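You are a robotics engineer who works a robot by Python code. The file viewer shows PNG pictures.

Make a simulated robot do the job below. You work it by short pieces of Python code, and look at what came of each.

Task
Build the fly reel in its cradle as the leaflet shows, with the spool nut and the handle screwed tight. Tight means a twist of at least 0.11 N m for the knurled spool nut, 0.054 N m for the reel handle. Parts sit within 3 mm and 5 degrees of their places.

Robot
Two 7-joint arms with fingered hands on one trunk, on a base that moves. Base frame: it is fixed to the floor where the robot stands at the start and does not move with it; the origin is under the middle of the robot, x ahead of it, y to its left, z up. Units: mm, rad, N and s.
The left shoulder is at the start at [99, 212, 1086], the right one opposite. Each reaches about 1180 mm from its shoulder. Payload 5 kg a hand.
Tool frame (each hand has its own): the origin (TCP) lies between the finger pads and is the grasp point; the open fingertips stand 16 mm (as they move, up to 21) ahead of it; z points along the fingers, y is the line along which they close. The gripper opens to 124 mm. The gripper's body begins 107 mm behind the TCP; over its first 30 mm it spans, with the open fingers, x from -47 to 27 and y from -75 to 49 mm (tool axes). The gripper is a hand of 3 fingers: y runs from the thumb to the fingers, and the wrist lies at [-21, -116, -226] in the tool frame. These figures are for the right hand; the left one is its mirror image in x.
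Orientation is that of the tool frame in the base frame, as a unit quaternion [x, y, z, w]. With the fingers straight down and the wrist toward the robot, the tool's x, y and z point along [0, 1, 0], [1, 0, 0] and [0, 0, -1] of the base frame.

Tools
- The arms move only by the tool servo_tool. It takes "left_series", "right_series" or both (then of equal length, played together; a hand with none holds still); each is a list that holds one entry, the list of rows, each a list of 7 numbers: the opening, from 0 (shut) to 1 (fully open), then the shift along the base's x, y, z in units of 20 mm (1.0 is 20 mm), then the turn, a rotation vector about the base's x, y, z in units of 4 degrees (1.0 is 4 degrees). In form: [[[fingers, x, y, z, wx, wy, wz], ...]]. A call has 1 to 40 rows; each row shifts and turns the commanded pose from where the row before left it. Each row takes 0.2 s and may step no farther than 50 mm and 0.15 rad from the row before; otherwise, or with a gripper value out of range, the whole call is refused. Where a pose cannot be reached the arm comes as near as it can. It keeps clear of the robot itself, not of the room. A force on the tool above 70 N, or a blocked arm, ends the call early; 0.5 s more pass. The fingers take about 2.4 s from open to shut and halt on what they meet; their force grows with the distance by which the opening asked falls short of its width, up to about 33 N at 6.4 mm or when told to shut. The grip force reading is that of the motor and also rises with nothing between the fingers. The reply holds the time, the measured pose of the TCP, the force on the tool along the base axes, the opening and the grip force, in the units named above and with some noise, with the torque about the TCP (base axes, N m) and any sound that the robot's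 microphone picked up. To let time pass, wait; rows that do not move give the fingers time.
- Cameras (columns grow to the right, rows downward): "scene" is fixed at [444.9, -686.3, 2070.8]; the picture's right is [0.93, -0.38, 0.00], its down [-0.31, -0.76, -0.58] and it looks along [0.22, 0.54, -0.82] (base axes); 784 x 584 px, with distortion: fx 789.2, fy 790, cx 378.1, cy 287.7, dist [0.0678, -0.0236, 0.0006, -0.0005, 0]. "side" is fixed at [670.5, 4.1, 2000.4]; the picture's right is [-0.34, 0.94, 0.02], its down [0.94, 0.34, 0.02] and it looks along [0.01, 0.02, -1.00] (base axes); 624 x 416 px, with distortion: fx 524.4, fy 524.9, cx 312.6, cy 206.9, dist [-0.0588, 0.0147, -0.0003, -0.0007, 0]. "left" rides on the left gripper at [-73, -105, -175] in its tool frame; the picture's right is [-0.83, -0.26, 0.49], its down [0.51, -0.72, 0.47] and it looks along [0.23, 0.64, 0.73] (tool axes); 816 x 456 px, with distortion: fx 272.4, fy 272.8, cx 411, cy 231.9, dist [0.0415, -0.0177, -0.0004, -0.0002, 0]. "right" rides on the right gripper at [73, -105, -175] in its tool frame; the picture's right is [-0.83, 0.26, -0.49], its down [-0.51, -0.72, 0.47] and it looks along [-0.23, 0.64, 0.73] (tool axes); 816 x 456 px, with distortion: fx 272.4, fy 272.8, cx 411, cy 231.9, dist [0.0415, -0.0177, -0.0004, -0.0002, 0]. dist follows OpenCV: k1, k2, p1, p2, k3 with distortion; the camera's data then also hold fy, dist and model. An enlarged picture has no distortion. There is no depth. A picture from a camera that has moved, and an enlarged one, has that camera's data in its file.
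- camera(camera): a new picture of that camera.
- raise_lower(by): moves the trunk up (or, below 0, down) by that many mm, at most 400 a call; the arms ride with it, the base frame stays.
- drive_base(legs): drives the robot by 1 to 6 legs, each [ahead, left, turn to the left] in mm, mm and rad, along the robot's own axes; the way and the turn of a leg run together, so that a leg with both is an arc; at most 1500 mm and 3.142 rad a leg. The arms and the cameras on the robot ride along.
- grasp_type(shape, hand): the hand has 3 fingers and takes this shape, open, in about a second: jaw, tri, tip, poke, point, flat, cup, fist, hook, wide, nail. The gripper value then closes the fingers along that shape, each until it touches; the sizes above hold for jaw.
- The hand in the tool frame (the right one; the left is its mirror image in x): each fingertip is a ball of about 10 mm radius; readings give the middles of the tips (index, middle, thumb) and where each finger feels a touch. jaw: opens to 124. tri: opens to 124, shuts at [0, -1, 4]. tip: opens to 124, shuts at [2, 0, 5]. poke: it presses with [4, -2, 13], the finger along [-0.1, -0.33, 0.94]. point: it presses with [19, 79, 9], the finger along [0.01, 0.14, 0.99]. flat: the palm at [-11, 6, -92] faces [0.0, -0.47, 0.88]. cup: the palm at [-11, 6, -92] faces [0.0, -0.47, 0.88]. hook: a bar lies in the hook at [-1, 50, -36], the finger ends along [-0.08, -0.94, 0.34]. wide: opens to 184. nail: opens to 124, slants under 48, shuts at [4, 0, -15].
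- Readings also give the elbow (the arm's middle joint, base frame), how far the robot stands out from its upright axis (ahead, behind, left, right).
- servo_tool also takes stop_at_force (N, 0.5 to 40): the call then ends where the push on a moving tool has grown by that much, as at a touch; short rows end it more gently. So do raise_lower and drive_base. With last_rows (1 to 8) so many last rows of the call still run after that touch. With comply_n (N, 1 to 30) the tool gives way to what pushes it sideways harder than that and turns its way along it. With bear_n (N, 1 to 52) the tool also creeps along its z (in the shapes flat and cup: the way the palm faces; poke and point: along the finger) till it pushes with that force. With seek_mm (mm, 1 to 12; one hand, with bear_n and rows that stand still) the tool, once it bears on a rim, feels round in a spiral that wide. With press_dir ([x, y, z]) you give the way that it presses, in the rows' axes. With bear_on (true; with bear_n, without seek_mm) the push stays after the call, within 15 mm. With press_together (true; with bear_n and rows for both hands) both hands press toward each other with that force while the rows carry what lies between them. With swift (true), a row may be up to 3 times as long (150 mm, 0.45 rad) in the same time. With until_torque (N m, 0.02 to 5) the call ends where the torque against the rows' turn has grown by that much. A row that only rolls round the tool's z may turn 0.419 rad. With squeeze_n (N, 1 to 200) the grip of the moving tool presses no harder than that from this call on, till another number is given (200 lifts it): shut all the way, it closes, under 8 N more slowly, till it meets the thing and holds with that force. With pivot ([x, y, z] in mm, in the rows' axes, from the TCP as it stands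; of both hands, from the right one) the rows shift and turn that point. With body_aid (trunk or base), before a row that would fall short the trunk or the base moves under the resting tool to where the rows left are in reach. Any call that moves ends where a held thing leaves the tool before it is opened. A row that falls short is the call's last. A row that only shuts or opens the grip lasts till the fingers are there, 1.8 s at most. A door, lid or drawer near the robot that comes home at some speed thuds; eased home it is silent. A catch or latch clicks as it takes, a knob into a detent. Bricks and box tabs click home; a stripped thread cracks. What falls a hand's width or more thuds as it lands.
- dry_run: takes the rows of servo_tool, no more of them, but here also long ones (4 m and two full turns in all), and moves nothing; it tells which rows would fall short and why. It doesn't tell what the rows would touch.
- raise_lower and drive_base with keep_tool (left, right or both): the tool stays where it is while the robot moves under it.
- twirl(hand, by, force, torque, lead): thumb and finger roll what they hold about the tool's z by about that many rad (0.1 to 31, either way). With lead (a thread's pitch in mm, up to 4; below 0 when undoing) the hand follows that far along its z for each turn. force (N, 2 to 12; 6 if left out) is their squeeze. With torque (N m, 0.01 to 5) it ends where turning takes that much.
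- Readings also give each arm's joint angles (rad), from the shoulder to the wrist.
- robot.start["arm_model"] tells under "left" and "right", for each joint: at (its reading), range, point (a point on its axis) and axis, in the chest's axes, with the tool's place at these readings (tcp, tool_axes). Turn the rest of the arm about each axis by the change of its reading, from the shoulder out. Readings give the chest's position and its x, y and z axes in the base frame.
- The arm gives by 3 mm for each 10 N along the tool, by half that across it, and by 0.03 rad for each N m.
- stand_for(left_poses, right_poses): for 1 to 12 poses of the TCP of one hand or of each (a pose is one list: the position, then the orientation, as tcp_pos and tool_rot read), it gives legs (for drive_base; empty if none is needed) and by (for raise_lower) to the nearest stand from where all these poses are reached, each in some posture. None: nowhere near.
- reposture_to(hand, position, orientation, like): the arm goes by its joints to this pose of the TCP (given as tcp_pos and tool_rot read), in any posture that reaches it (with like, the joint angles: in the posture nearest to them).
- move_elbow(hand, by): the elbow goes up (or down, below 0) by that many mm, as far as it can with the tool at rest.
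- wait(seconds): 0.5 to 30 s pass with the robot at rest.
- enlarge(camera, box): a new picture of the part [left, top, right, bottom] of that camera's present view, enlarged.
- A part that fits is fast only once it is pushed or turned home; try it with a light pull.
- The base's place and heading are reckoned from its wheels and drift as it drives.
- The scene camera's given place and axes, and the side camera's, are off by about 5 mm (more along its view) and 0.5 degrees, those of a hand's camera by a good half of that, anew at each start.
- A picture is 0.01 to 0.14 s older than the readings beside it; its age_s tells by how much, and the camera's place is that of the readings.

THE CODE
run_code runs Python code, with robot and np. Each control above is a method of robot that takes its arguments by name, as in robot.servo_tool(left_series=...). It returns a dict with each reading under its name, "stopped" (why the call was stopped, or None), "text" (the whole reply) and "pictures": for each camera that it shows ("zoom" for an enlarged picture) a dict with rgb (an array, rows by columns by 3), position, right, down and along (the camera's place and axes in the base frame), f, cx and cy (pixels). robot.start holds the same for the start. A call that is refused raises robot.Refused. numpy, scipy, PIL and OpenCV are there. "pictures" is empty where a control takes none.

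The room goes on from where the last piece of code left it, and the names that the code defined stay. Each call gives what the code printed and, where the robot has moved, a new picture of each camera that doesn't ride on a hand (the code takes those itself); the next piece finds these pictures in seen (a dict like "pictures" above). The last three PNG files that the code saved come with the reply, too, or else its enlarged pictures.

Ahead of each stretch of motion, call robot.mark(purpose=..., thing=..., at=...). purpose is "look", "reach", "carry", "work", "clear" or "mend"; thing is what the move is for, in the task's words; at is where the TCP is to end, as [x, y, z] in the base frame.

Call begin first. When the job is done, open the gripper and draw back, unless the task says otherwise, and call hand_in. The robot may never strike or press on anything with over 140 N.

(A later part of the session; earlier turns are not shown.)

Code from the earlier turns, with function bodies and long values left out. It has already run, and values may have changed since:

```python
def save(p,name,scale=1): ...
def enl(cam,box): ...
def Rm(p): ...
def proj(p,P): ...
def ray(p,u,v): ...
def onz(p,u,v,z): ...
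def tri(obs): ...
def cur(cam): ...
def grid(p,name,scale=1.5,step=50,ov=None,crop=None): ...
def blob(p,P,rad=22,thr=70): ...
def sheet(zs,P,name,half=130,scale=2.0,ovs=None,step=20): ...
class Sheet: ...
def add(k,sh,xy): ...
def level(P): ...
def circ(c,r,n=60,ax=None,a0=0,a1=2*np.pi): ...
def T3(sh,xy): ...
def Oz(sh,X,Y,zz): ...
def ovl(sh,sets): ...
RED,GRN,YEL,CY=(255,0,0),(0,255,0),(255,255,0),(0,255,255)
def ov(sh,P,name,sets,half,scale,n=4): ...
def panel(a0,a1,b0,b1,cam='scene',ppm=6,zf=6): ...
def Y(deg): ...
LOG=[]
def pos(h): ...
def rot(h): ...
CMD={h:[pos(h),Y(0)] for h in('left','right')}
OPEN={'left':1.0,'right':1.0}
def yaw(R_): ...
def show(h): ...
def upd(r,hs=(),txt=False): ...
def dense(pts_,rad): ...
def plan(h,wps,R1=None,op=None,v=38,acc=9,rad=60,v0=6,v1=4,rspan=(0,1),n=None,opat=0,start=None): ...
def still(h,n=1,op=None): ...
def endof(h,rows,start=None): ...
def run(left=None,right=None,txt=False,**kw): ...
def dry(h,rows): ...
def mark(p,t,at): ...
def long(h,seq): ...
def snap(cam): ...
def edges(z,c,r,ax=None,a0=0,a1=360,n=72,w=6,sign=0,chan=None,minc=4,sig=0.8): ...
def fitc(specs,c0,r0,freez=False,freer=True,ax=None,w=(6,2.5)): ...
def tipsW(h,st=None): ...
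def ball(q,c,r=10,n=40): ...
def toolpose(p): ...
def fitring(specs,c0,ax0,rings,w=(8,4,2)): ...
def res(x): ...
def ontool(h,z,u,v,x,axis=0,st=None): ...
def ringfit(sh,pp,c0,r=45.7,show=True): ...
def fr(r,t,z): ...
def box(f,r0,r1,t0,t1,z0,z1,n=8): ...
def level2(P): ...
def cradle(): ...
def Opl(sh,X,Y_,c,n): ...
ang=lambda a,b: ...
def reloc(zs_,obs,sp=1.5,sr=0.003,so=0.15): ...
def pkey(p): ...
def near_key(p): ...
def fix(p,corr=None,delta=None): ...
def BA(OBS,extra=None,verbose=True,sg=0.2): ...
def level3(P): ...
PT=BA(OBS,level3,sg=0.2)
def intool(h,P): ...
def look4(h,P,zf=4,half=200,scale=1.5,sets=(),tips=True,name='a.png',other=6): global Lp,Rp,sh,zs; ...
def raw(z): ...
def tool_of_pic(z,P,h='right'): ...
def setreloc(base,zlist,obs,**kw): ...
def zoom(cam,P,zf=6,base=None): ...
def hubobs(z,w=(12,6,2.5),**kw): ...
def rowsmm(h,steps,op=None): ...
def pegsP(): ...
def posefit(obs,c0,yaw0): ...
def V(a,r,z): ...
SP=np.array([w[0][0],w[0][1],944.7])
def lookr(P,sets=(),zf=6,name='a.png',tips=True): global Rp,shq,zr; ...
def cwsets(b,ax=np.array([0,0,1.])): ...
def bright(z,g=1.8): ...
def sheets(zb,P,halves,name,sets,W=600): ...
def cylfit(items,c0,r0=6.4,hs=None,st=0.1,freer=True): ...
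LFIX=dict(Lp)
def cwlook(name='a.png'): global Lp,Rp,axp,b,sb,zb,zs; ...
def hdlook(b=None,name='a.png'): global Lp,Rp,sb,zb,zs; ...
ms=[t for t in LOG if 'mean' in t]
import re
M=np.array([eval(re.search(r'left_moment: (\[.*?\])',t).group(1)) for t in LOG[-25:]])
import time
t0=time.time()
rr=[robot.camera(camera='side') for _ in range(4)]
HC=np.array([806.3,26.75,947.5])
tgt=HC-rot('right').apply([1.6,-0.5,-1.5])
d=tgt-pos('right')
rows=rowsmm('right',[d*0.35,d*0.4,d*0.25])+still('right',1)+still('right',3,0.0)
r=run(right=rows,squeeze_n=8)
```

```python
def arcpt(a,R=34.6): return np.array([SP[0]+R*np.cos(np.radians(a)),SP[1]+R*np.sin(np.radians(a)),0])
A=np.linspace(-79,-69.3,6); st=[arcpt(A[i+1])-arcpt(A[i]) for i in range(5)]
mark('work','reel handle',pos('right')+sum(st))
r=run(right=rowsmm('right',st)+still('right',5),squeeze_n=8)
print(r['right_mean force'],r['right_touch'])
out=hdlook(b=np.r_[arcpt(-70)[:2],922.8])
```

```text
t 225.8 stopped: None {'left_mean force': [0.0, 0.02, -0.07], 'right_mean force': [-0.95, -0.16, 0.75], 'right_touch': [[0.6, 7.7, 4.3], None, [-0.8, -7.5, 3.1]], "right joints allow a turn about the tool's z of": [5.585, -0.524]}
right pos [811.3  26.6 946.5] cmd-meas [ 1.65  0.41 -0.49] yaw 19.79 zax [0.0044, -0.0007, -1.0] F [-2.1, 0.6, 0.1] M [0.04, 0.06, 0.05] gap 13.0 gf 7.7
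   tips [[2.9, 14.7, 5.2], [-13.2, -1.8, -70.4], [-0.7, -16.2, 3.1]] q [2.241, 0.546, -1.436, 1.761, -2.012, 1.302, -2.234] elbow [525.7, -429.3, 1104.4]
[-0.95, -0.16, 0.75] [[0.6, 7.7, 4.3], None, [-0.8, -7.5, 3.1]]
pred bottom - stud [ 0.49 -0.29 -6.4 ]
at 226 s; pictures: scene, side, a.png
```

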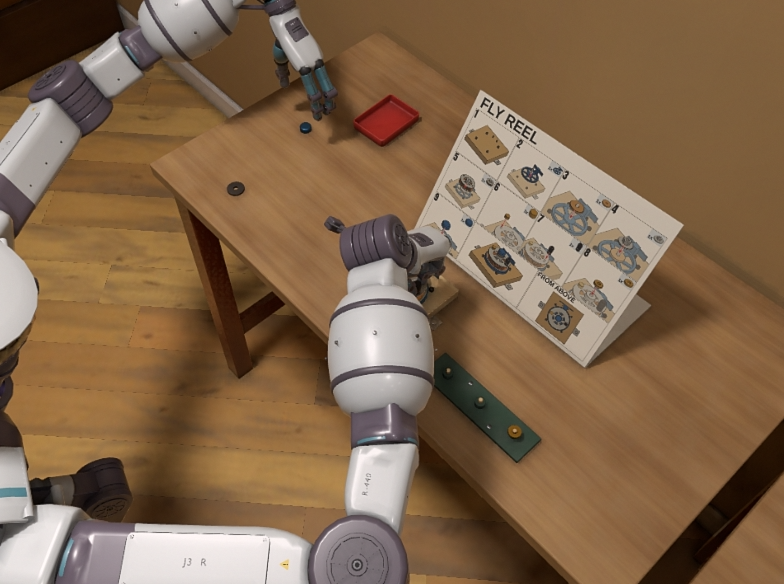

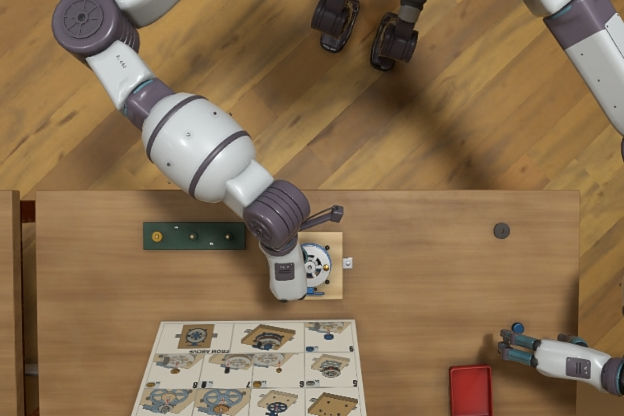

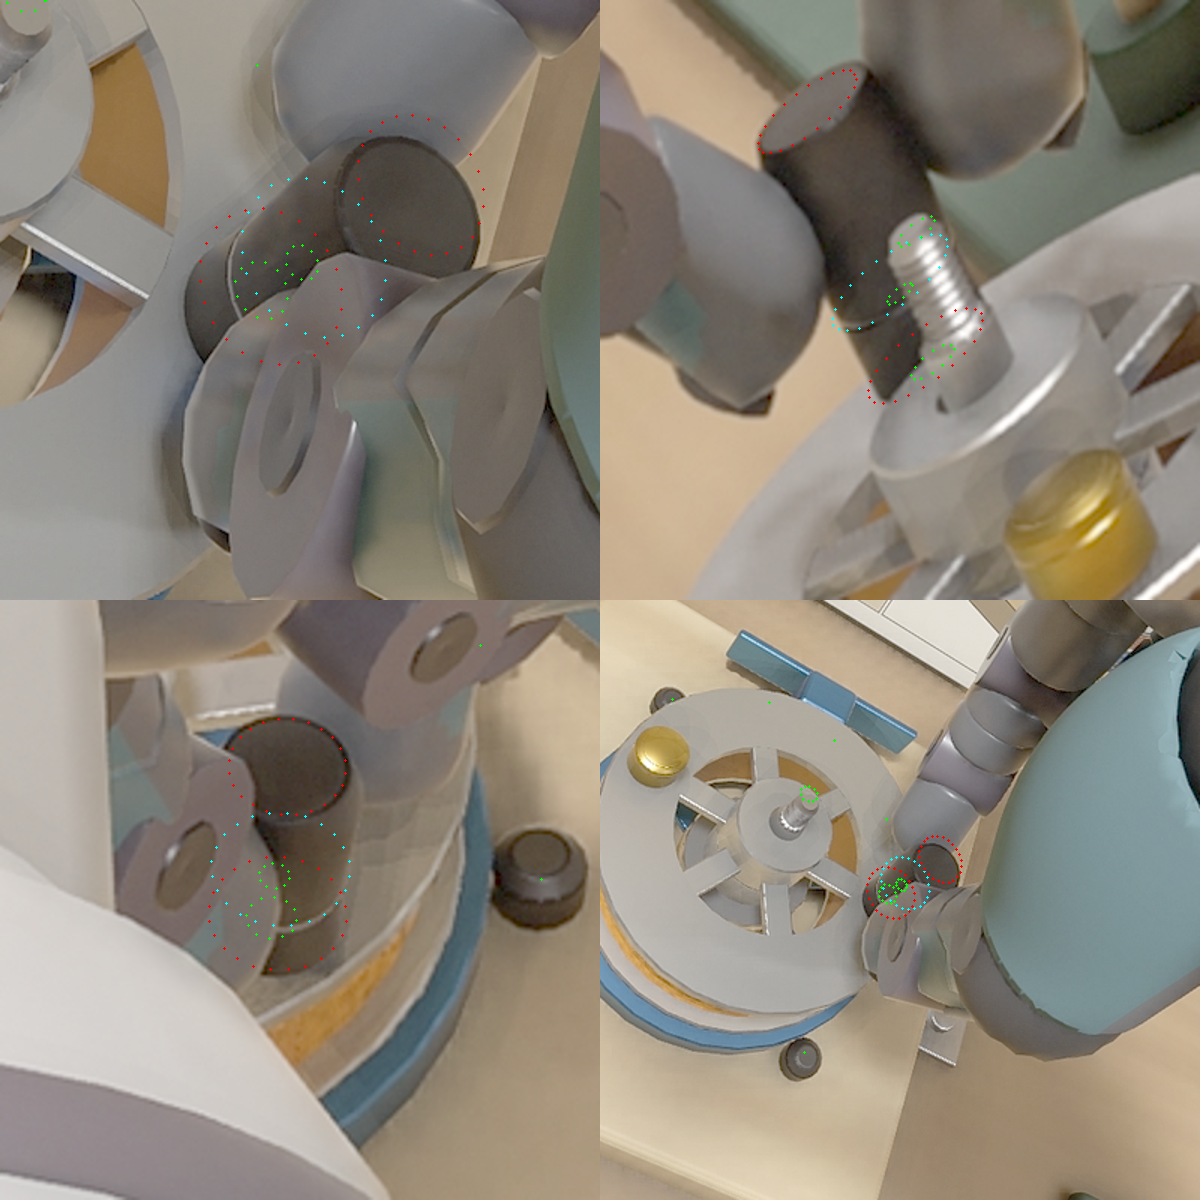

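```python
mark('work','reel handle',pos('right'))
r=run(right=rowsmm('right',[(0,0,0,0,0,-2.0)]*16)+still('right',4),squeeze_n=9,until_torque=0.06,pivot=rot('right').apply([1.0,0,0]).tolist())
CMD['right']=[pos('right'),rot('right')]
if r['stopped']: r=run(right=still('right',5))
print(r.get('right_mean force'),r['right_touch'])
out=hdlook(b=np.r_[arcpt(-70)[:2],922.8])
```

```text
t 231.2 stopped: stopped in row 15 (right hand): the torque grew by the amount asked; the commanded pose is now the measured one {'right_touch': [[2.8, 6.9, 3.8], None, [1.5, -9.0, 2.4]], "right joints allow a turn about the tool's z of": [5.061, -1.047], 'stopped in row 15 (right hand)': 'the torque grew by the amount asked; the commanded pose is now the measured one'}
right pos [811.7  25.7 944.8] cmd-meas [0. 0. 0.] yaw -8.35 zax [0.0, 0.0, -1.0] F [-1.2, -1.1, 0.0] M [-0.03, 0.0, 0.08] gap 15.2 gf 9.5
   tips [[3.3, 14.0, 3.9], [-12.5, -1.8, -70.9], [0.3, -17.1, 3.6]] q [2.272, 0.457, -1.473, 1.754, -2.128, 1.59, -1.738] elbow [542.5, -391.7, 1120.6]
t 232.2 stopped: None {'left_mean force': [-0.2, 0.15, -0.13], 'right_mean force': [-1.76, -0.86, -0.09], 'right_touch': [[3.1, 6.2, 4.4], None, [0.6, -9.0, 1.6]], "right joints allow a turn about the tool's z of": [5.061, -1.047]}
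right pos [811.7  25.6 944.8] cmd-meas [0.  0.1 0. ] yaw -8.35 zax [0.0, 0.0, -1.0] F [-1.1, -0.8, -0.1] M [0.01, -0.02, 0.07] gap 15.2 gf 8.6
   tips [[3.3, 14.0, 3.9], [-12.5, -1.8, -70.9], [0.3, -17.1, 3.6]] q [2.272, 0.457, -1.473, 1.754, -2.128, 1.59, -1.738] elbow [542.5, -391.7, 1120.6]
[-1.76, -0.86, -0.09] [[3.1, 6.2, 4.4], None, [0.6, -9.0, 1.6]]
pred bottom - stud [ 0.49 -0.29 -6.4 ]
at 232 s; pictures: scene, side, a.png
```

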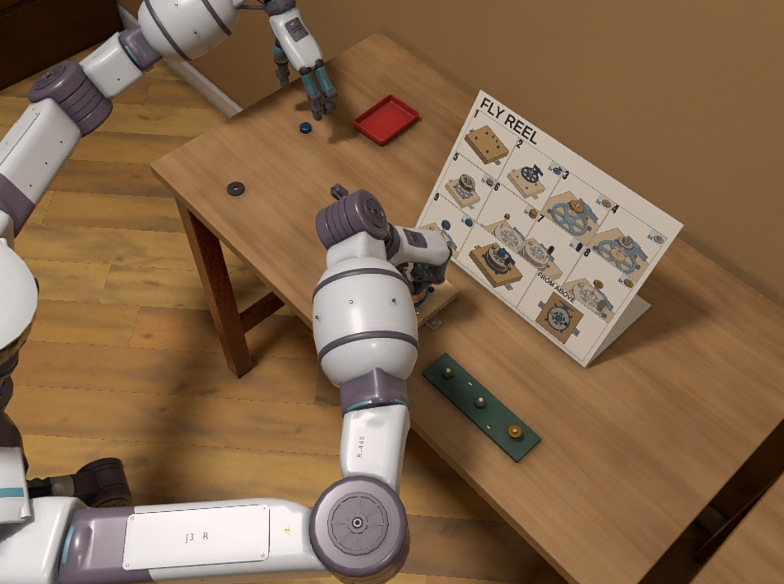

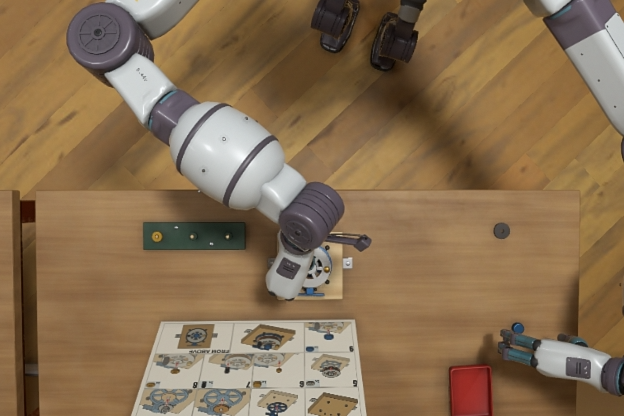

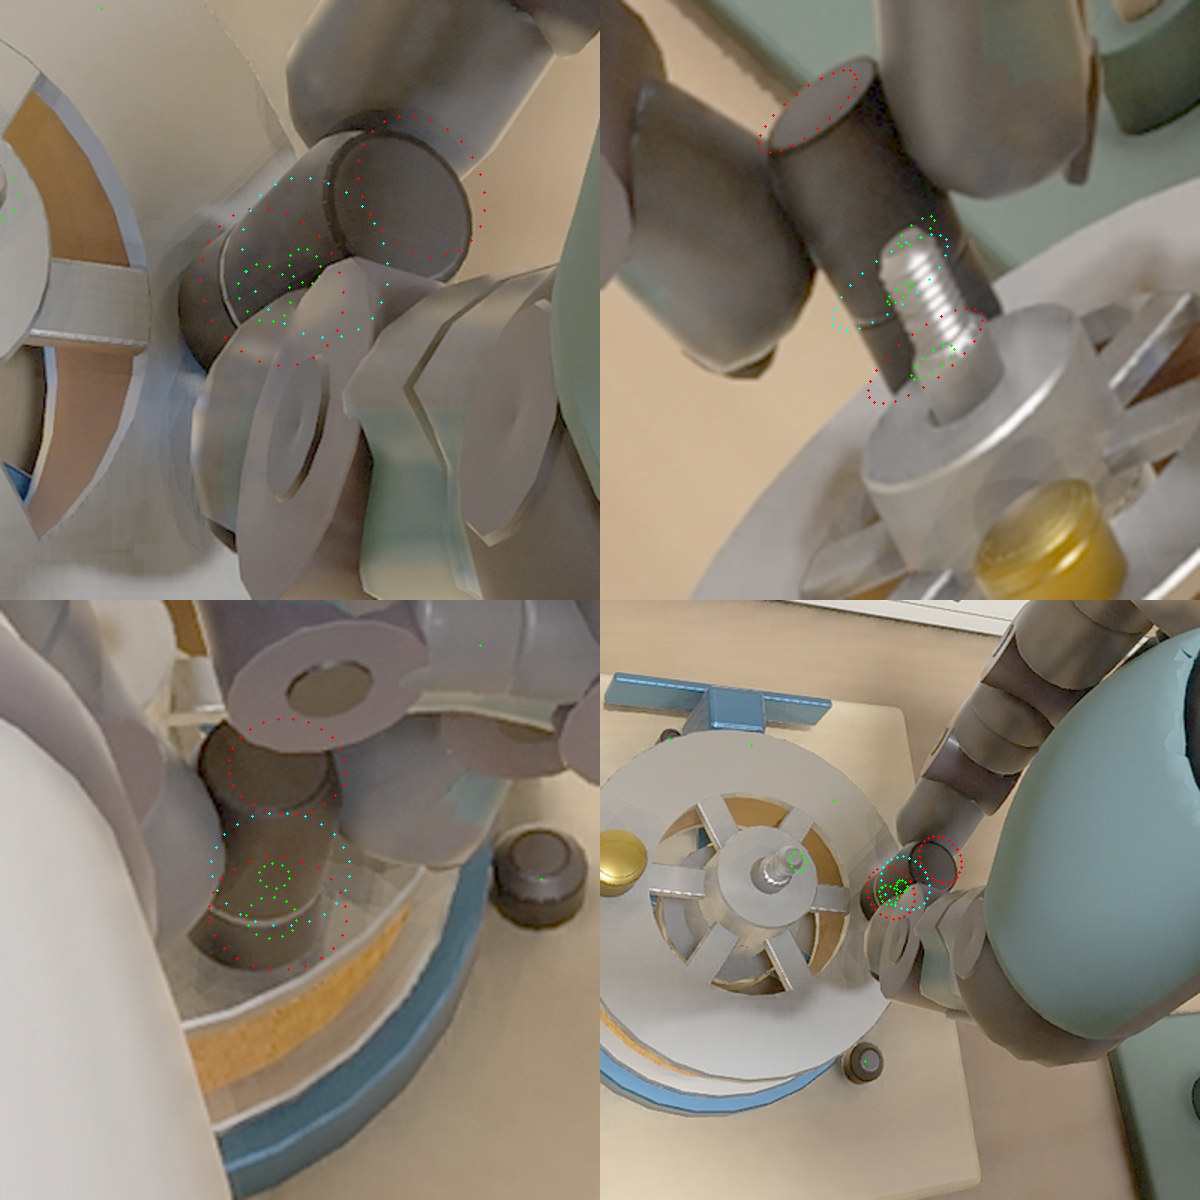

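```python
mark('work','reel handle',pos('right'))
r=run(right=rowsmm('right',[(0.12,0.05,0,0,0,-2.0)]*7)+still('right',5),squeeze_n=12,until_torque=0.04,pivot=rot('right').apply([1.6,-1,0]).tolist())
CMD['right']=[pos('right'),rot('right')]
print(r.get('right_mean force'),r['right_touch'])
out=hdlook(b=np.r_[arcpt(-70)[:2],922.8])
```

```text
t 236.3 stopped: None {'left_mean force': [-0.05, 0.05, 0.16], 'right_mean force': [-2.41, -2.02, 1.42], 'right_touch': [[2.4, 7.5, 3.9], None, [1.4, -7.4, 2.3]], "right joints allow a turn about the tool's z of": [4.712, -1.222]}
right pos [810.9  25.8 946.2] cmd-meas [ 1.64  0.25 -1.4 ] yaw -22.02 zax [0.0, 0.0, -1.0] F [-2.5, -2.9, 1.0] M [0.0, -0.03, 0.12] gap 14.0 gf 11.7
   tips [[3.3, 14.0, 3.9], [-12.5, -1.8, -70.9], [-0.2, -15.9, 3.1]] q [2.278, 0.401, -1.482, 1.712, -2.135, 1.735, -1.529] elbow [551.9, -365.7, 1120.2]
[-2.41, -2.02, 1.42] [[2.4, 7.5, 3.9], None, [1.4, -7.4, 2.3]]
pred bottom - stud [ 0.49 -0.29 -6.4 ]
at 236 s; pictures: scene, side, a.png
```

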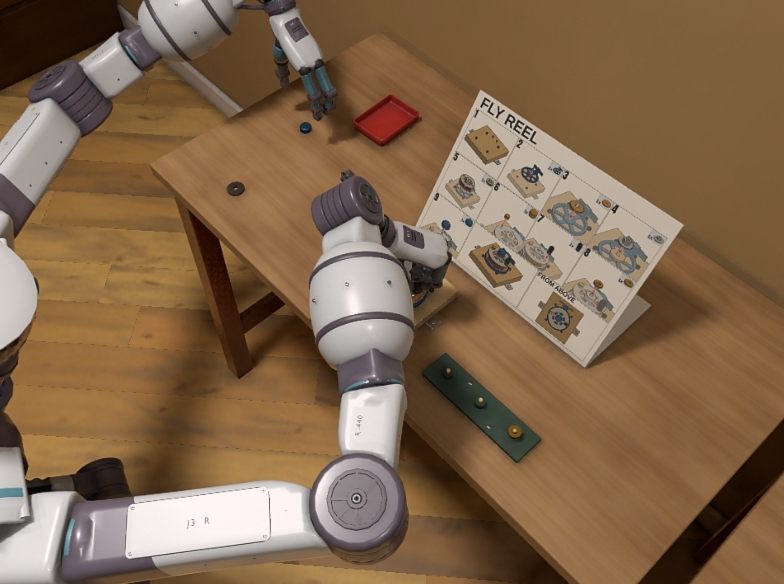

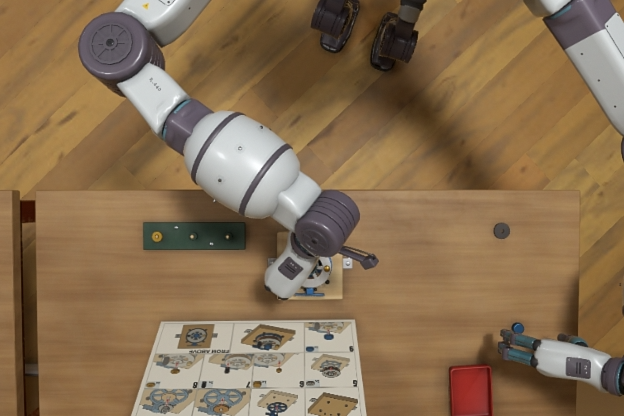

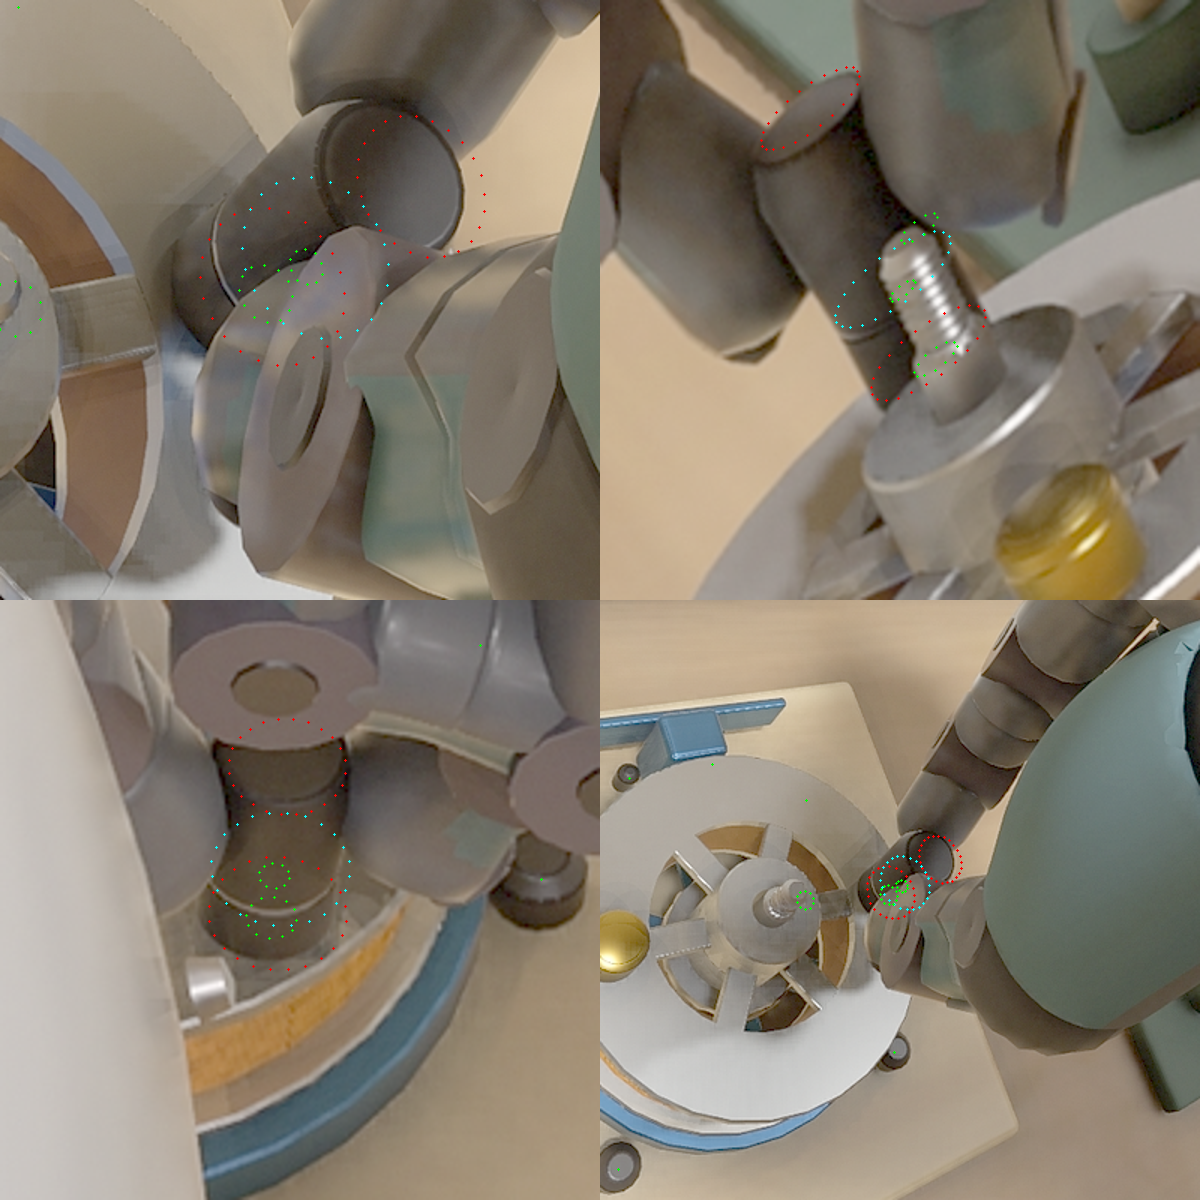

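```python
print(PT)
for t in LOG:
    g=lambda k: (re.search(k+r': (.*)',t).group(1) if re.search(k+r': (.*)',t) else None)
    print(g('clock'),g('right_shape'),g('right_tcp_pos'),g('right_finger_gap'),g('right_finger_force'),g('right_fingertips'),g('right_touch'),g('right_mean force'))
PB=np.array(PT['brass'],float)
Rp=snap('right'); Lp=snap('left'); Lp['reloc']=LFIX['reloc']
zs=[zoom('scene',PB,6),zoom('side',PB,6),zoom('right',PB,6,Rp),zoom('left',PB,6,Lp)]
zb=[bright(z,1.5) for z in zs]
sets=[(circ([PB[0],PB[1],893],11,30),RED),(circ([PB[0],PB[1],889],11,30),CY),(circ([PB[0],PB[1],878.8],9,30),GRN)]
sb=sheets(zb,PB-[0,0,4],[100,70,100,70],'a.png',sets)
```

```text
0.07, 0.0]
18.5 jaw [685.1, -271.5, 1108.1] 123.7 0.1 [[9.1, 71.1, 3.7], [-16.7, 72.1, 4.8], [0.0, -71.7, 2.1]] None None
19.4 jaw [684.7, -271.5, 1108.1] 123.7 0.0 [[9.1, 71.1, 3.7], [-16.7, 72.1, 4.8], [0.0, -71.7, 2.1]] None None
21.5 jaw [684.7, -271.5, 1108.2] 123.7 0.0 [[9.1, 71.1, 3.7], [-16.7, 72.1, 4.8], [0.0, -71.7, 2.1]] None None
24.0 jaw [684.7, -271.5, 1108.1] 123.7 0.0 [[9.1, 71.1, 3.7], [-16.7, 72.1, 4.8], [0.0, -71.7, 2.1]] None [0.08, 0.18, -0.12]
25.0 jaw [684.7, -271.5, 1108.2] 123.7 0.1 [[9.1, 71.1, 3.7], [-16.7, 72.1, 4.8], [0.0, -71.7, 2.1]] None None
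28.5 jaw [684.7, -271.4, 1108.1] 123.7 0.1 [[9.1, 71.1, 3.7], [-16.7, 72.1, 4.8], [0.0, -71.7, 2.1]] None None
30.7 jaw [684.7, -271.5, 1108.1] 123.7 0.0 [[9.1, 71.1, 3.7], [-16.7, 72.1, 4.8], [0.0, -71.7, 2.1]] None None
32.2 jaw [684.7, -271.6, 1108.1] 123.7 0.0 [[9.1, 71.1, 3.7], [-16.7, 72.1, 4.8], [0.0, -71.7, 2.1]] None [0.05, 0.13, -0.02]
36.6 jaw [684.8, -271.5, 1108.1] 123.7 0.1 [[9.1, 71.1, 3.7], [-16.7, 72.1, 4.8], [0.0, -71.7, 2.1]] None None
37.5 nail [684.7, -271.6, 1108.1] 115.7 0.0 [[0.6, 69.5, 2.8], [-13.7, -3.7, -54.9], [0.0, -71.7, 2.1]] None None
40.4 nail [817.5, -169.0, 926.4] 46.0 0.0 [[2.7, 33.2, -14.8], [-12.7, -3.8, -57.0], [1.7, -33.5, -15.9]] None None
42.1 nail [816.0, -170.5, 879.8] 36.9 0.0 [[3.8, 29.2, -14.5], [-12.7, -3.8, -57.0], [2.9, -28.3, -15.6]] None None
43.5 nail [816.0, -171.1, 874.7] 36.9 0.2 [[3.8, 29.2, -14.5], [-12.7, -3.8, -57.0], [2.9, -28.3, -15.6]] None [0.08, -0.07, 0.18]
45.9 nail [815.7, -171.2, 874.7] 28.0 5.0 [[4.2, 22.8, -14.5], [-13.4, -2.9, -67.8], [3.6, -25.6, -16.2]] [[0.0, 16.7, -7.2], -, [-1.5, -17.7, -5.8]] [0.19, -0.26, 3.51]
47.1 nail [815.5, -171.3, 897.6] 27.3 4.9 [[4.2, 22.8, -14.5], [-13.4, -2.9, -67.8], [3.6, -25.6, -16.2]] [[-0.3, 17.4, -6.5], -, [-1.9, -18.0, -7.0]] None
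50.4 nail [802.7, 57.6, 942.7] 27.2 4.5 [[4.2, 22.8, -14.5], [-13.0, -2.9, -69.5], [3.6, -25.6, -16.2]] [[-1.8, 16.7, -5.4], -, [-3.1, -18.2, -6.3]] None
54.1 nail [800.3, 57.9, 895.2] 27.2 5.0 [[5.1, 23.0, -14.2], [-13.0, -2.9, -69.5], [3.6, -25.6, -16.2]] [[0.3, 17.4, -7.2], -, [-1.9, -17.5, -6.4]] None
56.3 nail [800.3, 57.5, 897.7] 37.8 0.0 [[3.5, 28.0, -14.0], [-12.5, -4.3, -56.6], [3.6, -30.0, -15.9]] None None
57.8 nail [799.3, 54.8, 934.5] 37.8 0.0 [[3.5, 28.0, -14.0], [-12.5, -4.3, -56.6], [3.6, -30.0, -15.9]] None None
61.3 nail [829.7, -224.2, 904.7] 37.8 0.1 [[3.5, 28.0, -14.0], [-12.5, -4.3, -56.6], [3.6, -30.0, -15.9]] None None
63.0 nail [831.9, -222.3, 877.3] 37.8 0.1 [[3.5, 28.0, -14.0], [-12.5, -4.3, -56.6], [3.6, -30.0, -15.9]] None None
64.3 nail [832.0, -223.1, 874.3] 38.1 0.0 [[3.8, 29.0, -15.4], [-12.5, -4.3, -56.6], [3.6, -30.0, -15.9]] [[8.8, 23.6, -3.6], -, -] [0.01, -0.19, 0.59]
66.3 nail [831.8, -223.2, 874.1] 28.1 5.5 [[5.0, 23.4, -15.4], [-13.3, -4.2, -68.9], [3.2, -26.5, -17.0]] [[1.3, 16.6, -5.7], -, [-2.8, -18.4, -5.6]] [0.28, -0.44, 2.99]
67.7 nail [830.7, -223.6, 897.8] 27.3 4.5 [[4.7, 22.5, -13.7], [-13.3, -4.2, -68.9], [3.2, -26.5, -17.0]] [[-0.9, 15.8, -6.3], -, [-3.2, -18.6, -6.4]] None
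71.7 nail [800.6, 59.8, 945.3] 27.8 4.5 [[4.7, 22.5, -13.7], [-13.3, -4.2, -68.9], [3.2, -26.5, -17.0]] [[-1.0, 16.7, -6.2], -, [-1.7, -18.1, -6.1]] None
75.5 nail [799.6, 59.2, 898.6] 28.2 4.6 [[4.8, 23.4, -15.2], [-13.3, -4.2, -68.9], [3.2, -26.5, -17.0]] [[-1.9, 17.2, -7.1], -, [-1.7, -17.7, -5.8]] None
78.1 nail [798.0, 55.6, 938.7] 38.5 0.0 [[3.4, 29.5, -15.1], [-12.9, -4.6, -56.6], [2.4, -31.0, -16.0]] None None
81.8 nail [967.8, -255.0, 904.0] 22.5 0.0 [[5.0, 21.0, -15.2], [-12.9, -4.1, -57.2], [2.9, -21.8, -15.1]] None None
83.6 nail [967.7, -255.0, 904.2] 22.5 0.1 [[5.0, 21.0, -15.2], [-12.9, -4.1, -57.2], [2.9, -21.8, -15.1]] None None
85.7 nail [967.7, -255.0, 904.1] 22.5 0.1 [[5.0, 21.0, -15.2], [-12.9, -4.1, -57.2], [2.9, -21.8, -15.1]] None [-0.08, 0.06, -0.16]
86.7 nail [967.6, -255.1, 904.2] 22.5 0.1 [[5.0, 21.0, -15.2], [-12.9, -4.1, -57.2], [2.9, -21.8, -15.1]] None None
90.1 nail [968.1, -254.9, 903.7] 22.5 0.1 [[5.0, 21.0, -15.2], [-12.9, -4.1, -57.2], [2.9, -21.8, -15.1]] None None
93.6 nail [968.1, -255.1, 903.7] 22.5 0.0 [[5.0, 21.0, -15.2], [-12.9, -4.1, -57.2], [2.9, -21.8, -15.1]] None None
95.0 nail [968.1, -255.0, 903.6] 22.5 0.0 [[5.0, 21.0, -15.2], [-12.9, -4.1, -57.2], [2.9, -21.8, -15.1]] None [0.09, -0.29, 0.01]
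99.3 nail [968.1, -255.1, 903.6] 22.5 0.0 [[5.0, 21.0, -15.2], [-12.9, -4.1, -57.2], [2.9, -21.8, -15.1]] None None
100.9 nail [966.0, -254.5, 870.1] 22.5 0.1 [[5.0, 21.0, -15.2], [-12.9, -4.1, -57.2], [2.9, -21.8, -15.1]] None None
102.2 nail [966.8, -255.8, 865.6] 22.5 0.1 [[5.0, 21.0, -15.2], [-12.9, -4.1, -57.2], [2.9, -21.8, -15.1]] None [0.28, -0.14, 0.04]
104.8 nail [966.7, -255.7, 865.8] 6.3 4.8 [[6.3, 12.5, -13.6], [-13.7, -2.9, -69.3], [2.9, -16.5, -15.6]] [[2.4, 4.8, -10.0], -, [2.7, -8.7, -11.3]] [0.12, 0.3, 2.49]
106.0 nail [967.2, -255.7, 885.4] 5.3 2.9 [[5.7, 11.1, -14.2], [-12.7, -4.4, -64.4], [2.9, -16.5, -15.6]] [[3.8, 3.4, -7.5], -, [2.1, -9.5, -7.6]] None
107.0 nail [967.1, -255.8, 885.6] 5.3 2.7 [[5.7, 11.1, -14.2], [-12.7, -4.4, -64.4], [2.9, -16.5, -15.6]] [[3.1, 3.7, -7.9], -, [1.7, -8.8, -8.0]] [-0.02, -0.12, -0.05]
111.6 nail [791.5, 89.5, 929.0] 5.3 2.7 [[5.7, 11.1, -14.2], [-12.7, -4.4, -64.4], [2.9, -16.5, -15.6]] [[3.2, 3.9, -7.6], -, [2.0, -9.9, -8.8]] None
112.5 nail [790.9, 90.5, 926.3] 5.3 2.7 [[5.7, 11.1, -14.2], [-12.7, -4.4, -64.4], [2.9, -16.5, -15.6]] [[3.2, 3.8, -8.7], -, [2.7, -8.9, -7.2]] None
114.5 nail [791.4, 90.6, 918.3] 5.8 3.3 [[5.7, 11.1, -14.2], [-12.7, -4.4, -64.4], [2.9, -16.5, -15.6]] [[3.0, 3.8, -7.3], -, [3.3, -9.4, -8.2]] None
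117.3 nail [790.4, 88.3, 929.9] 3.9 0.1 [[6.1, 10.1, -15.2], [-13.1, -5.3, -57.4], [2.4, -12.7, -17.5]] None [0.07, -0.05, -0.16]
119.2 nail [790.1, 88.6, 923.8] 0.0 11.8 [[6.7, 6.2, -16.2], [-12.8, -2.9, -71.3], [3.1, -8.1, -17.1]] None [0.88, -0.07, 9.28]
120.8 nail [780.4, 73.7, 976.0] 0.0 12.0 [[7.6, 5.9, -15.5], [-12.0, -1.8, -71.1], [3.1, -8.1, -17.1]] None None
121.7 tip [780.5, 73.9, 975.9] 111.2 0.0 [[-0.4, 69.5, 3.1], [-11.8, -4.7, -58.3], [1.5, -68.4, 3.3]] None None
124.5 tip [721.0, -40.8, 919.3] 27.6 0.1 [[1.4, 24.1, 5.0], [-13.0, -3.0, -55.7], [0.8, -25.4, 4.1]] None None
126.2 tip [720.4, -43.9, 893.1] 26.3 0.1 [[1.4, 24.1, 5.0], [-13.0, -3.0, -55.7], [0.8, -25.4, 4.1]] None None
128.3 tip [721.0, -43.1, 894.3] 12.6 4.8 [[2.4, 14.1, 4.7], [-13.6, -3.6, -67.7], [-0.3, -17.2, 3.0]] [[1.7, 7.1, 3.4], -, [0.4, -8.5, 3.1]] [-0.09, 0.11, -0.12]
131.7 tip [811.1, 25.1, 959.6] 12.6 4.5 [[2.4, 14.1, 4.7], [-13.6, -3.6, -67.7], [-0.3, -17.2, 3.0]] [[1.9, 6.7, 4.4], -, [1.0, -10.0, 2.3]] None
132.7 tip [812.5, 28.3, 956.5] 9.7 4.6 [[2.6, 14.6, 6.3], [-13.2, -3.0, -68.6], [2.3, -17.2, 3.6]] [[1.8, 7.7, 5.3], -, [1.4, -7.9, 3.1]] None
134.6 tip [812.1, 26.3, 948.7] 11.4 5.3 [[3.3, 14.9, 4.9], [-13.2, -3.0, -68.6], [1.5, -16.8, 3.3]] [[2.1, 7.5, 5.2], -, [1.0, -7.6, 3.3]] None
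136.2 tip [813.0, 25.7, 947.9] 11.7 4.5 [[3.3, 14.9, 4.9], [-13.2, -3.0, -68.6], [-0.8, -16.5, 3.1]] [[1.7, 7.3, 5.3], -, [0.6, -8.0, 2.7]] None
221.2 tip [812.9, 27.9, 951.0] 31.3 0.1 [[1.8, 27.1, 4.4], [-12.6, -6.0, -57.3], [-0.1, -27.2, 4.8]] None None
223.7 tip [807.8, 25.0, 946.0] 13.3 7.9 [[2.9, 14.7, 5.2], [-12.5, -4.7, -65.5], [-0.4, -15.5, 3.3]] [[0.4, 8.4, 4.6], -, [1.1, -7.7, 2.7]] [0.29, 0.15, 0.06]
225.8 tip [811.3, 26.6, 946.5] 13.0 7.7 [[2.9, 14.7, 5.2], [-13.2, -1.8, -70.4], [-0.7, -16.2, 3.1]] [[0.6, 7.7, 4.3], -, [-0.8, -7.5, 3.1]] [-0.95, -0.16, 0.75]
231.2 tip [811.7, 25.7, 944.8] 15.2 9.5 [[3.3, 14.0, 3.9], [-12.5, -1.8, -70.9], [0.3, -17.1, 3.6]] [[2.8, 6.9, 3.8], -, [1.5, -9.0, 2.4]] None
232.2 tip [811.7, 25.6, 944.8] 15.2 8.6 [[3.3, 14.0, 3.9], [-12.5, -1.8, -70.9], [0.3, -17.1, 3.6]] [[3.1, 6.2, 4.4], -, [0.6, -9.0, 1.6]] [-1.76, -0.86, -0.09]
236.3 tip [810.9, 25.8, 946.2] 14.0 11.7 [[3.3, 14.0, 3.9], [-12.5, -1.8, -70.9], [-0.2, -15.9, 3.1]] [[2.4, 7.5, 3.9], -, [1.4, -7.4, 2.3]] [-2.41, -2.02, 1.42]
at 236 s; pictures: a.png
```

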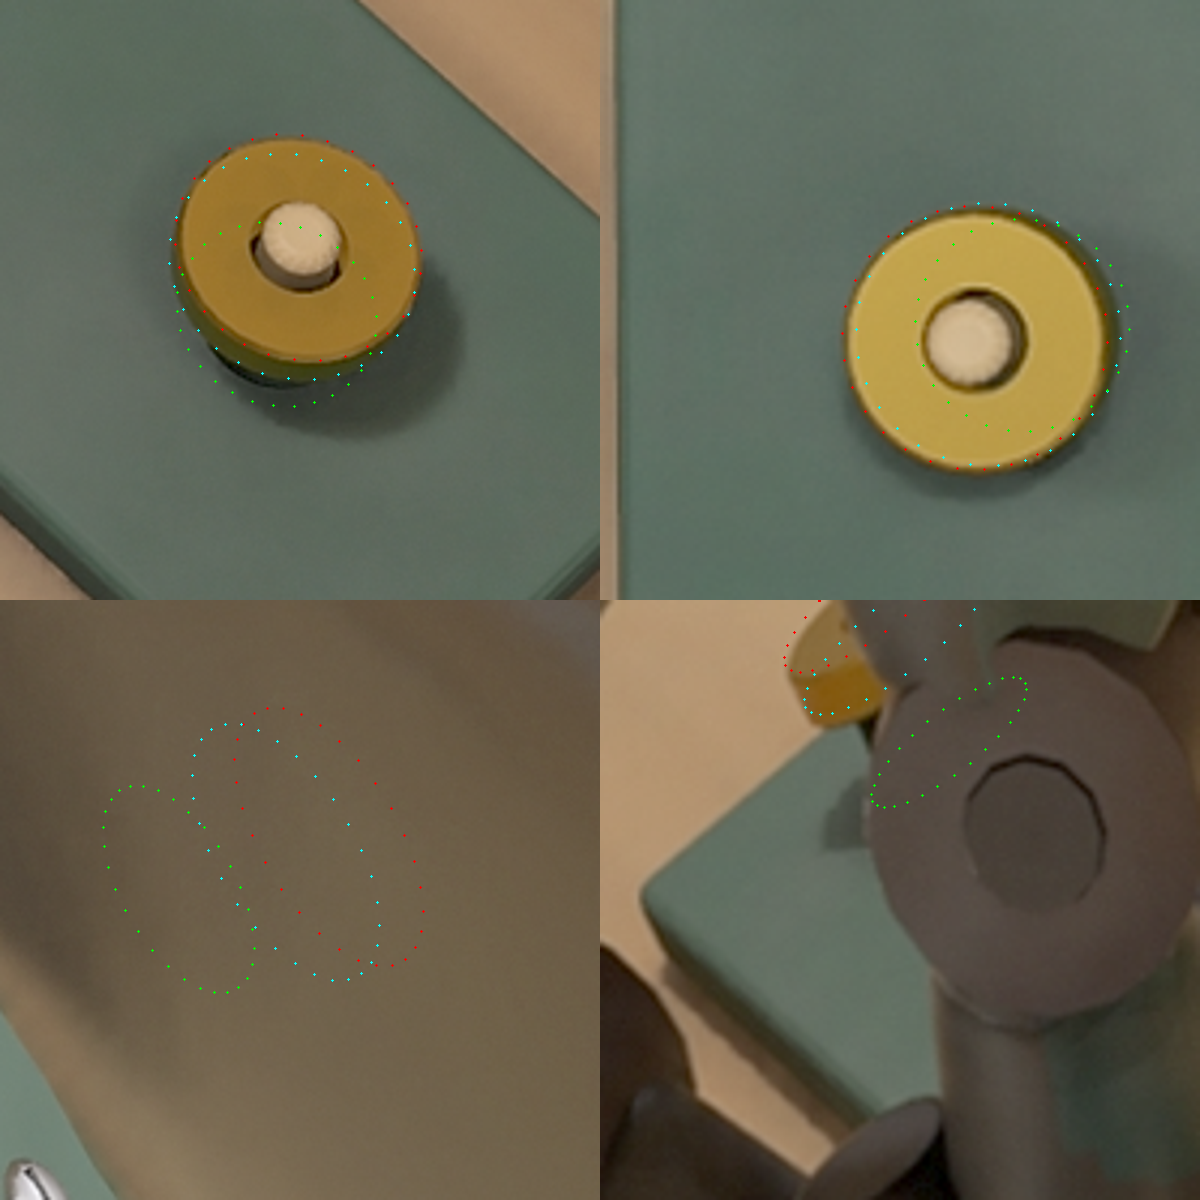

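```python
PB=np.array([854.7,-263.6,893.0])
p=pos('right'); CMD['right']=[p,rot('right')]
tg=PB+[0,0,26]-Y(0).apply([1.3,-0.5,0])
mark('clear','reel handle',p+[0,0,34])
rows=still('right',1,0.29); OPEN['right']=0.29
rows2=plan('right',[p+[0,-1,36],np.array([835,-130,990.]),tg+[0,8,40],tg],0,op=0.29,rspan=(0.12,0.8),rad=30)
print(len(rows2)); print(dry('right',rows2))
k=3
r=run(right=rows+rows2[:k])
mark('reach','brass washer',tg)
r=run(right=rows2[k:])
def lookw(P,h='right',zf=5):
    global Rp,Lp,zs,zb,sb
    Rp=snap('right'); Lp=snap('left'); Lp['reloc']=LFIX['reloc']
    zs=[zoom('right',P,zf,Rp),zoom('left',P,6,Lp),zoom('scene',P,6),zoom('side',P,6)]
    zb=[bright(z,1.6) for z in zs]
    sets=[(circ(P,11,30),RED),(circ(P-[0,0,5],11,30),CY),(circ(P,4.3,16),RED)]
    sb=sheets(zb,P+[0,0,3],[220,120,130,100],'a.png',sets)
lookw(PB)
```

```text
14
every row is in reach
right fingertips at the last pose, as now bent (base frame): [[871.0, -261.0, 914.0], [855.0, -277.0, 989.0], [841.0, -263.0, 915.0]]
None
t 238.7 stopped: None {"right joints allow a turn about the tool's z of": [4.538, -1.222]}
right pos [814.5  11.3 980.8] cmd-meas [-1.2  -1.89  0.21] yaw -22.17 zax [0.0, 0.0, -1.0] F [-0.2, -0.7, -0.2] M [0.02, 0.0, 0.01] gap 38.3 gf 0.1
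   tips [[1.6, 27.4, 5.2], [-13.0, -4.8, -57.0], [-0.4, -29.0, 3.3]] q [2.316, 0.422, -1.457, 1.705, -2.098, 1.752, -1.566] elbow [545.6, -373.6, 1137.6]
t 241.2 stopped: None {"right joints allow a turn about the tool's z of": [5.585, -0.524]}
right pos [ 856.6 -263.9  918.4] cmd-meas [-1.4 -1.   0.6] yaw -0.41 zax [-0.0014, -0.0042, -1.0] F [0.1, 0.5, 0.5] M [0.01, 0.03, -0.01] gap 38.3 gf 0.1
   tips [[1.6, 27.4, 5.2], [-13.0, -4.8, -57.0], [-0.4, -29.0, 3.3]] q [2.199, 0.935, -1.428, 1.742, -2.028, 1.269, -2.285] elbow [410.5, -574.9, 1083.9]
at 241 s; pictures: scene, side, a.png
```

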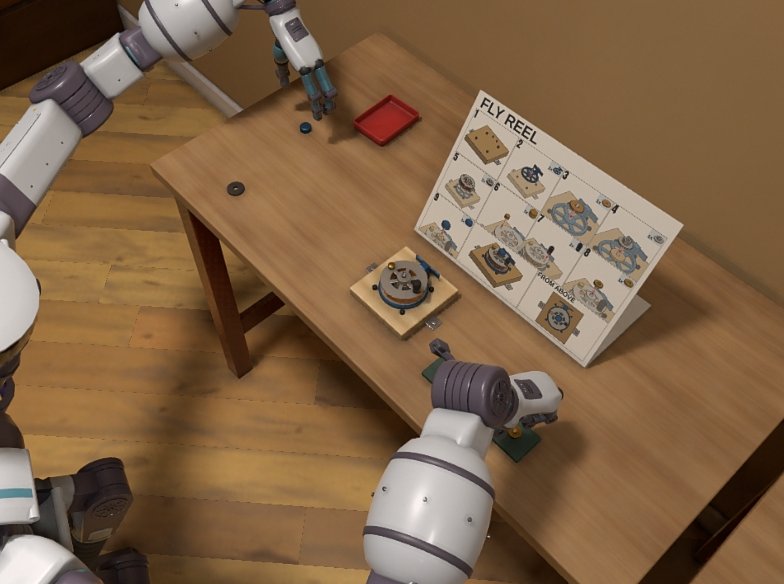

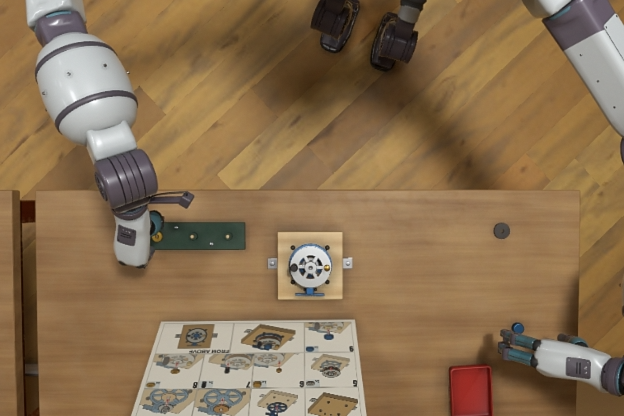

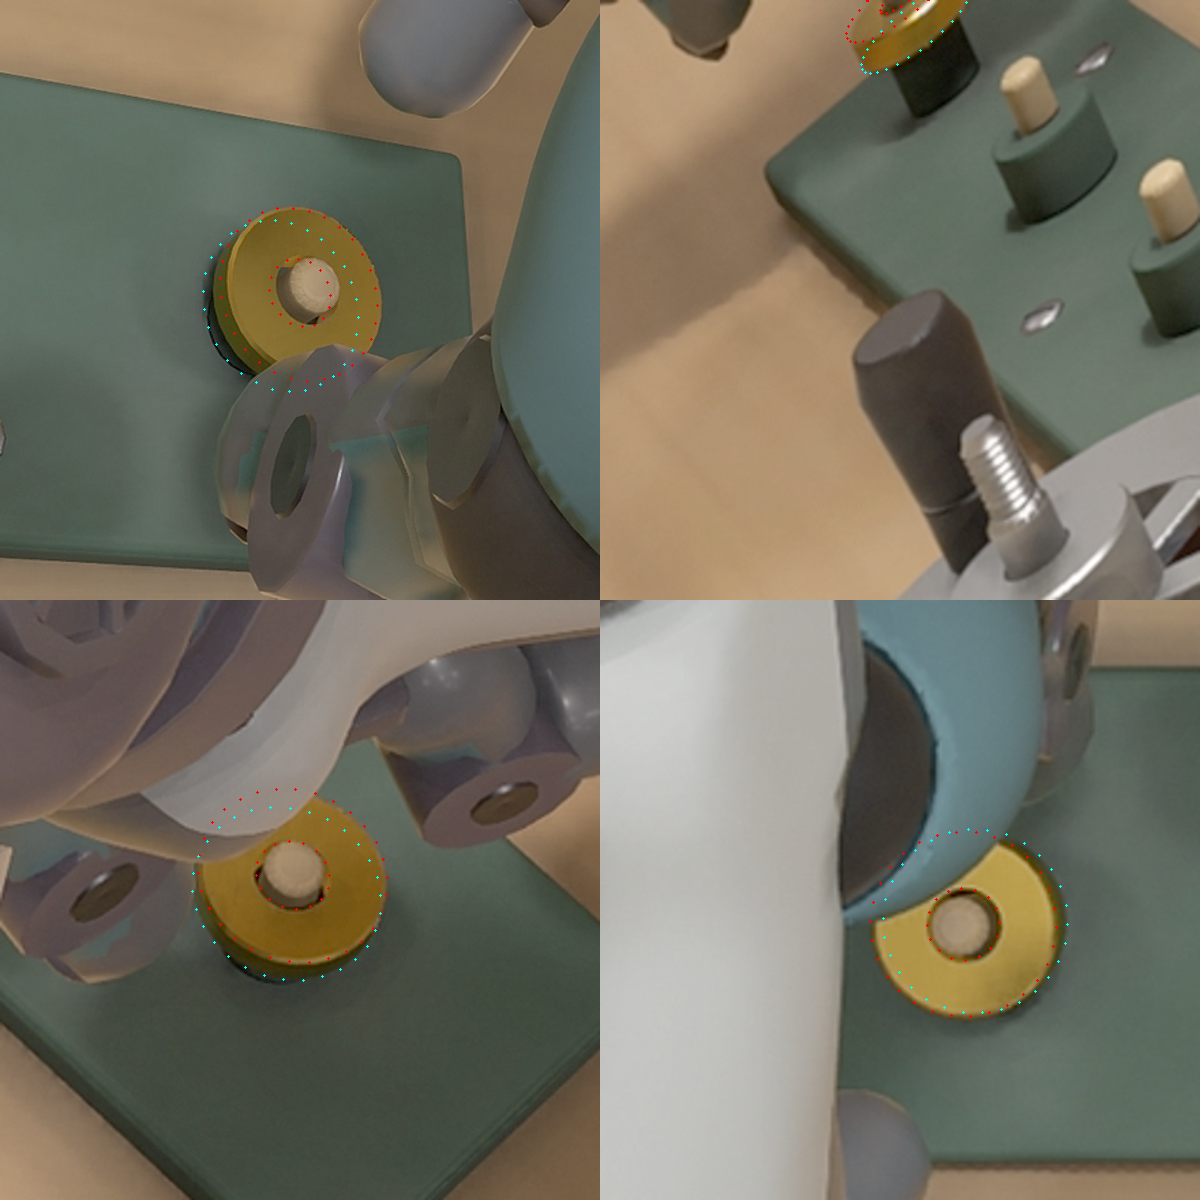

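```python
Pq=SP-[0,0,12]
zq=[zoom('scene',Pq,6),zoom('side',Pq,6),zoom('left',Pq,4,Lp),zoom('right',Pq,6,Rp)]
zqb=[bright(z,1.3) for z in zq]
h0=np.r_[arcpt(-70.1,34.2)[:2],947.5]; c0=np.r_[arcpt(109.9,34.2)[:2],931]
sets=[(circ(SP,2.3,12),RED),(circ(np.r_[SP[:2],931.3],11.7,30),RED),(circ(np.r_[SP[:2],921.9],42,72),GRN),(circ(h0,6,20),CY),(circ(h0-[0,0,25],7,20),CY),(circ(c0,6,20),CY)]
sq=sheets(zqb,Pq,[200,160,200,200],'a.png',sets,W=750)
```

```text
at 241 s; pictures: a.png
```

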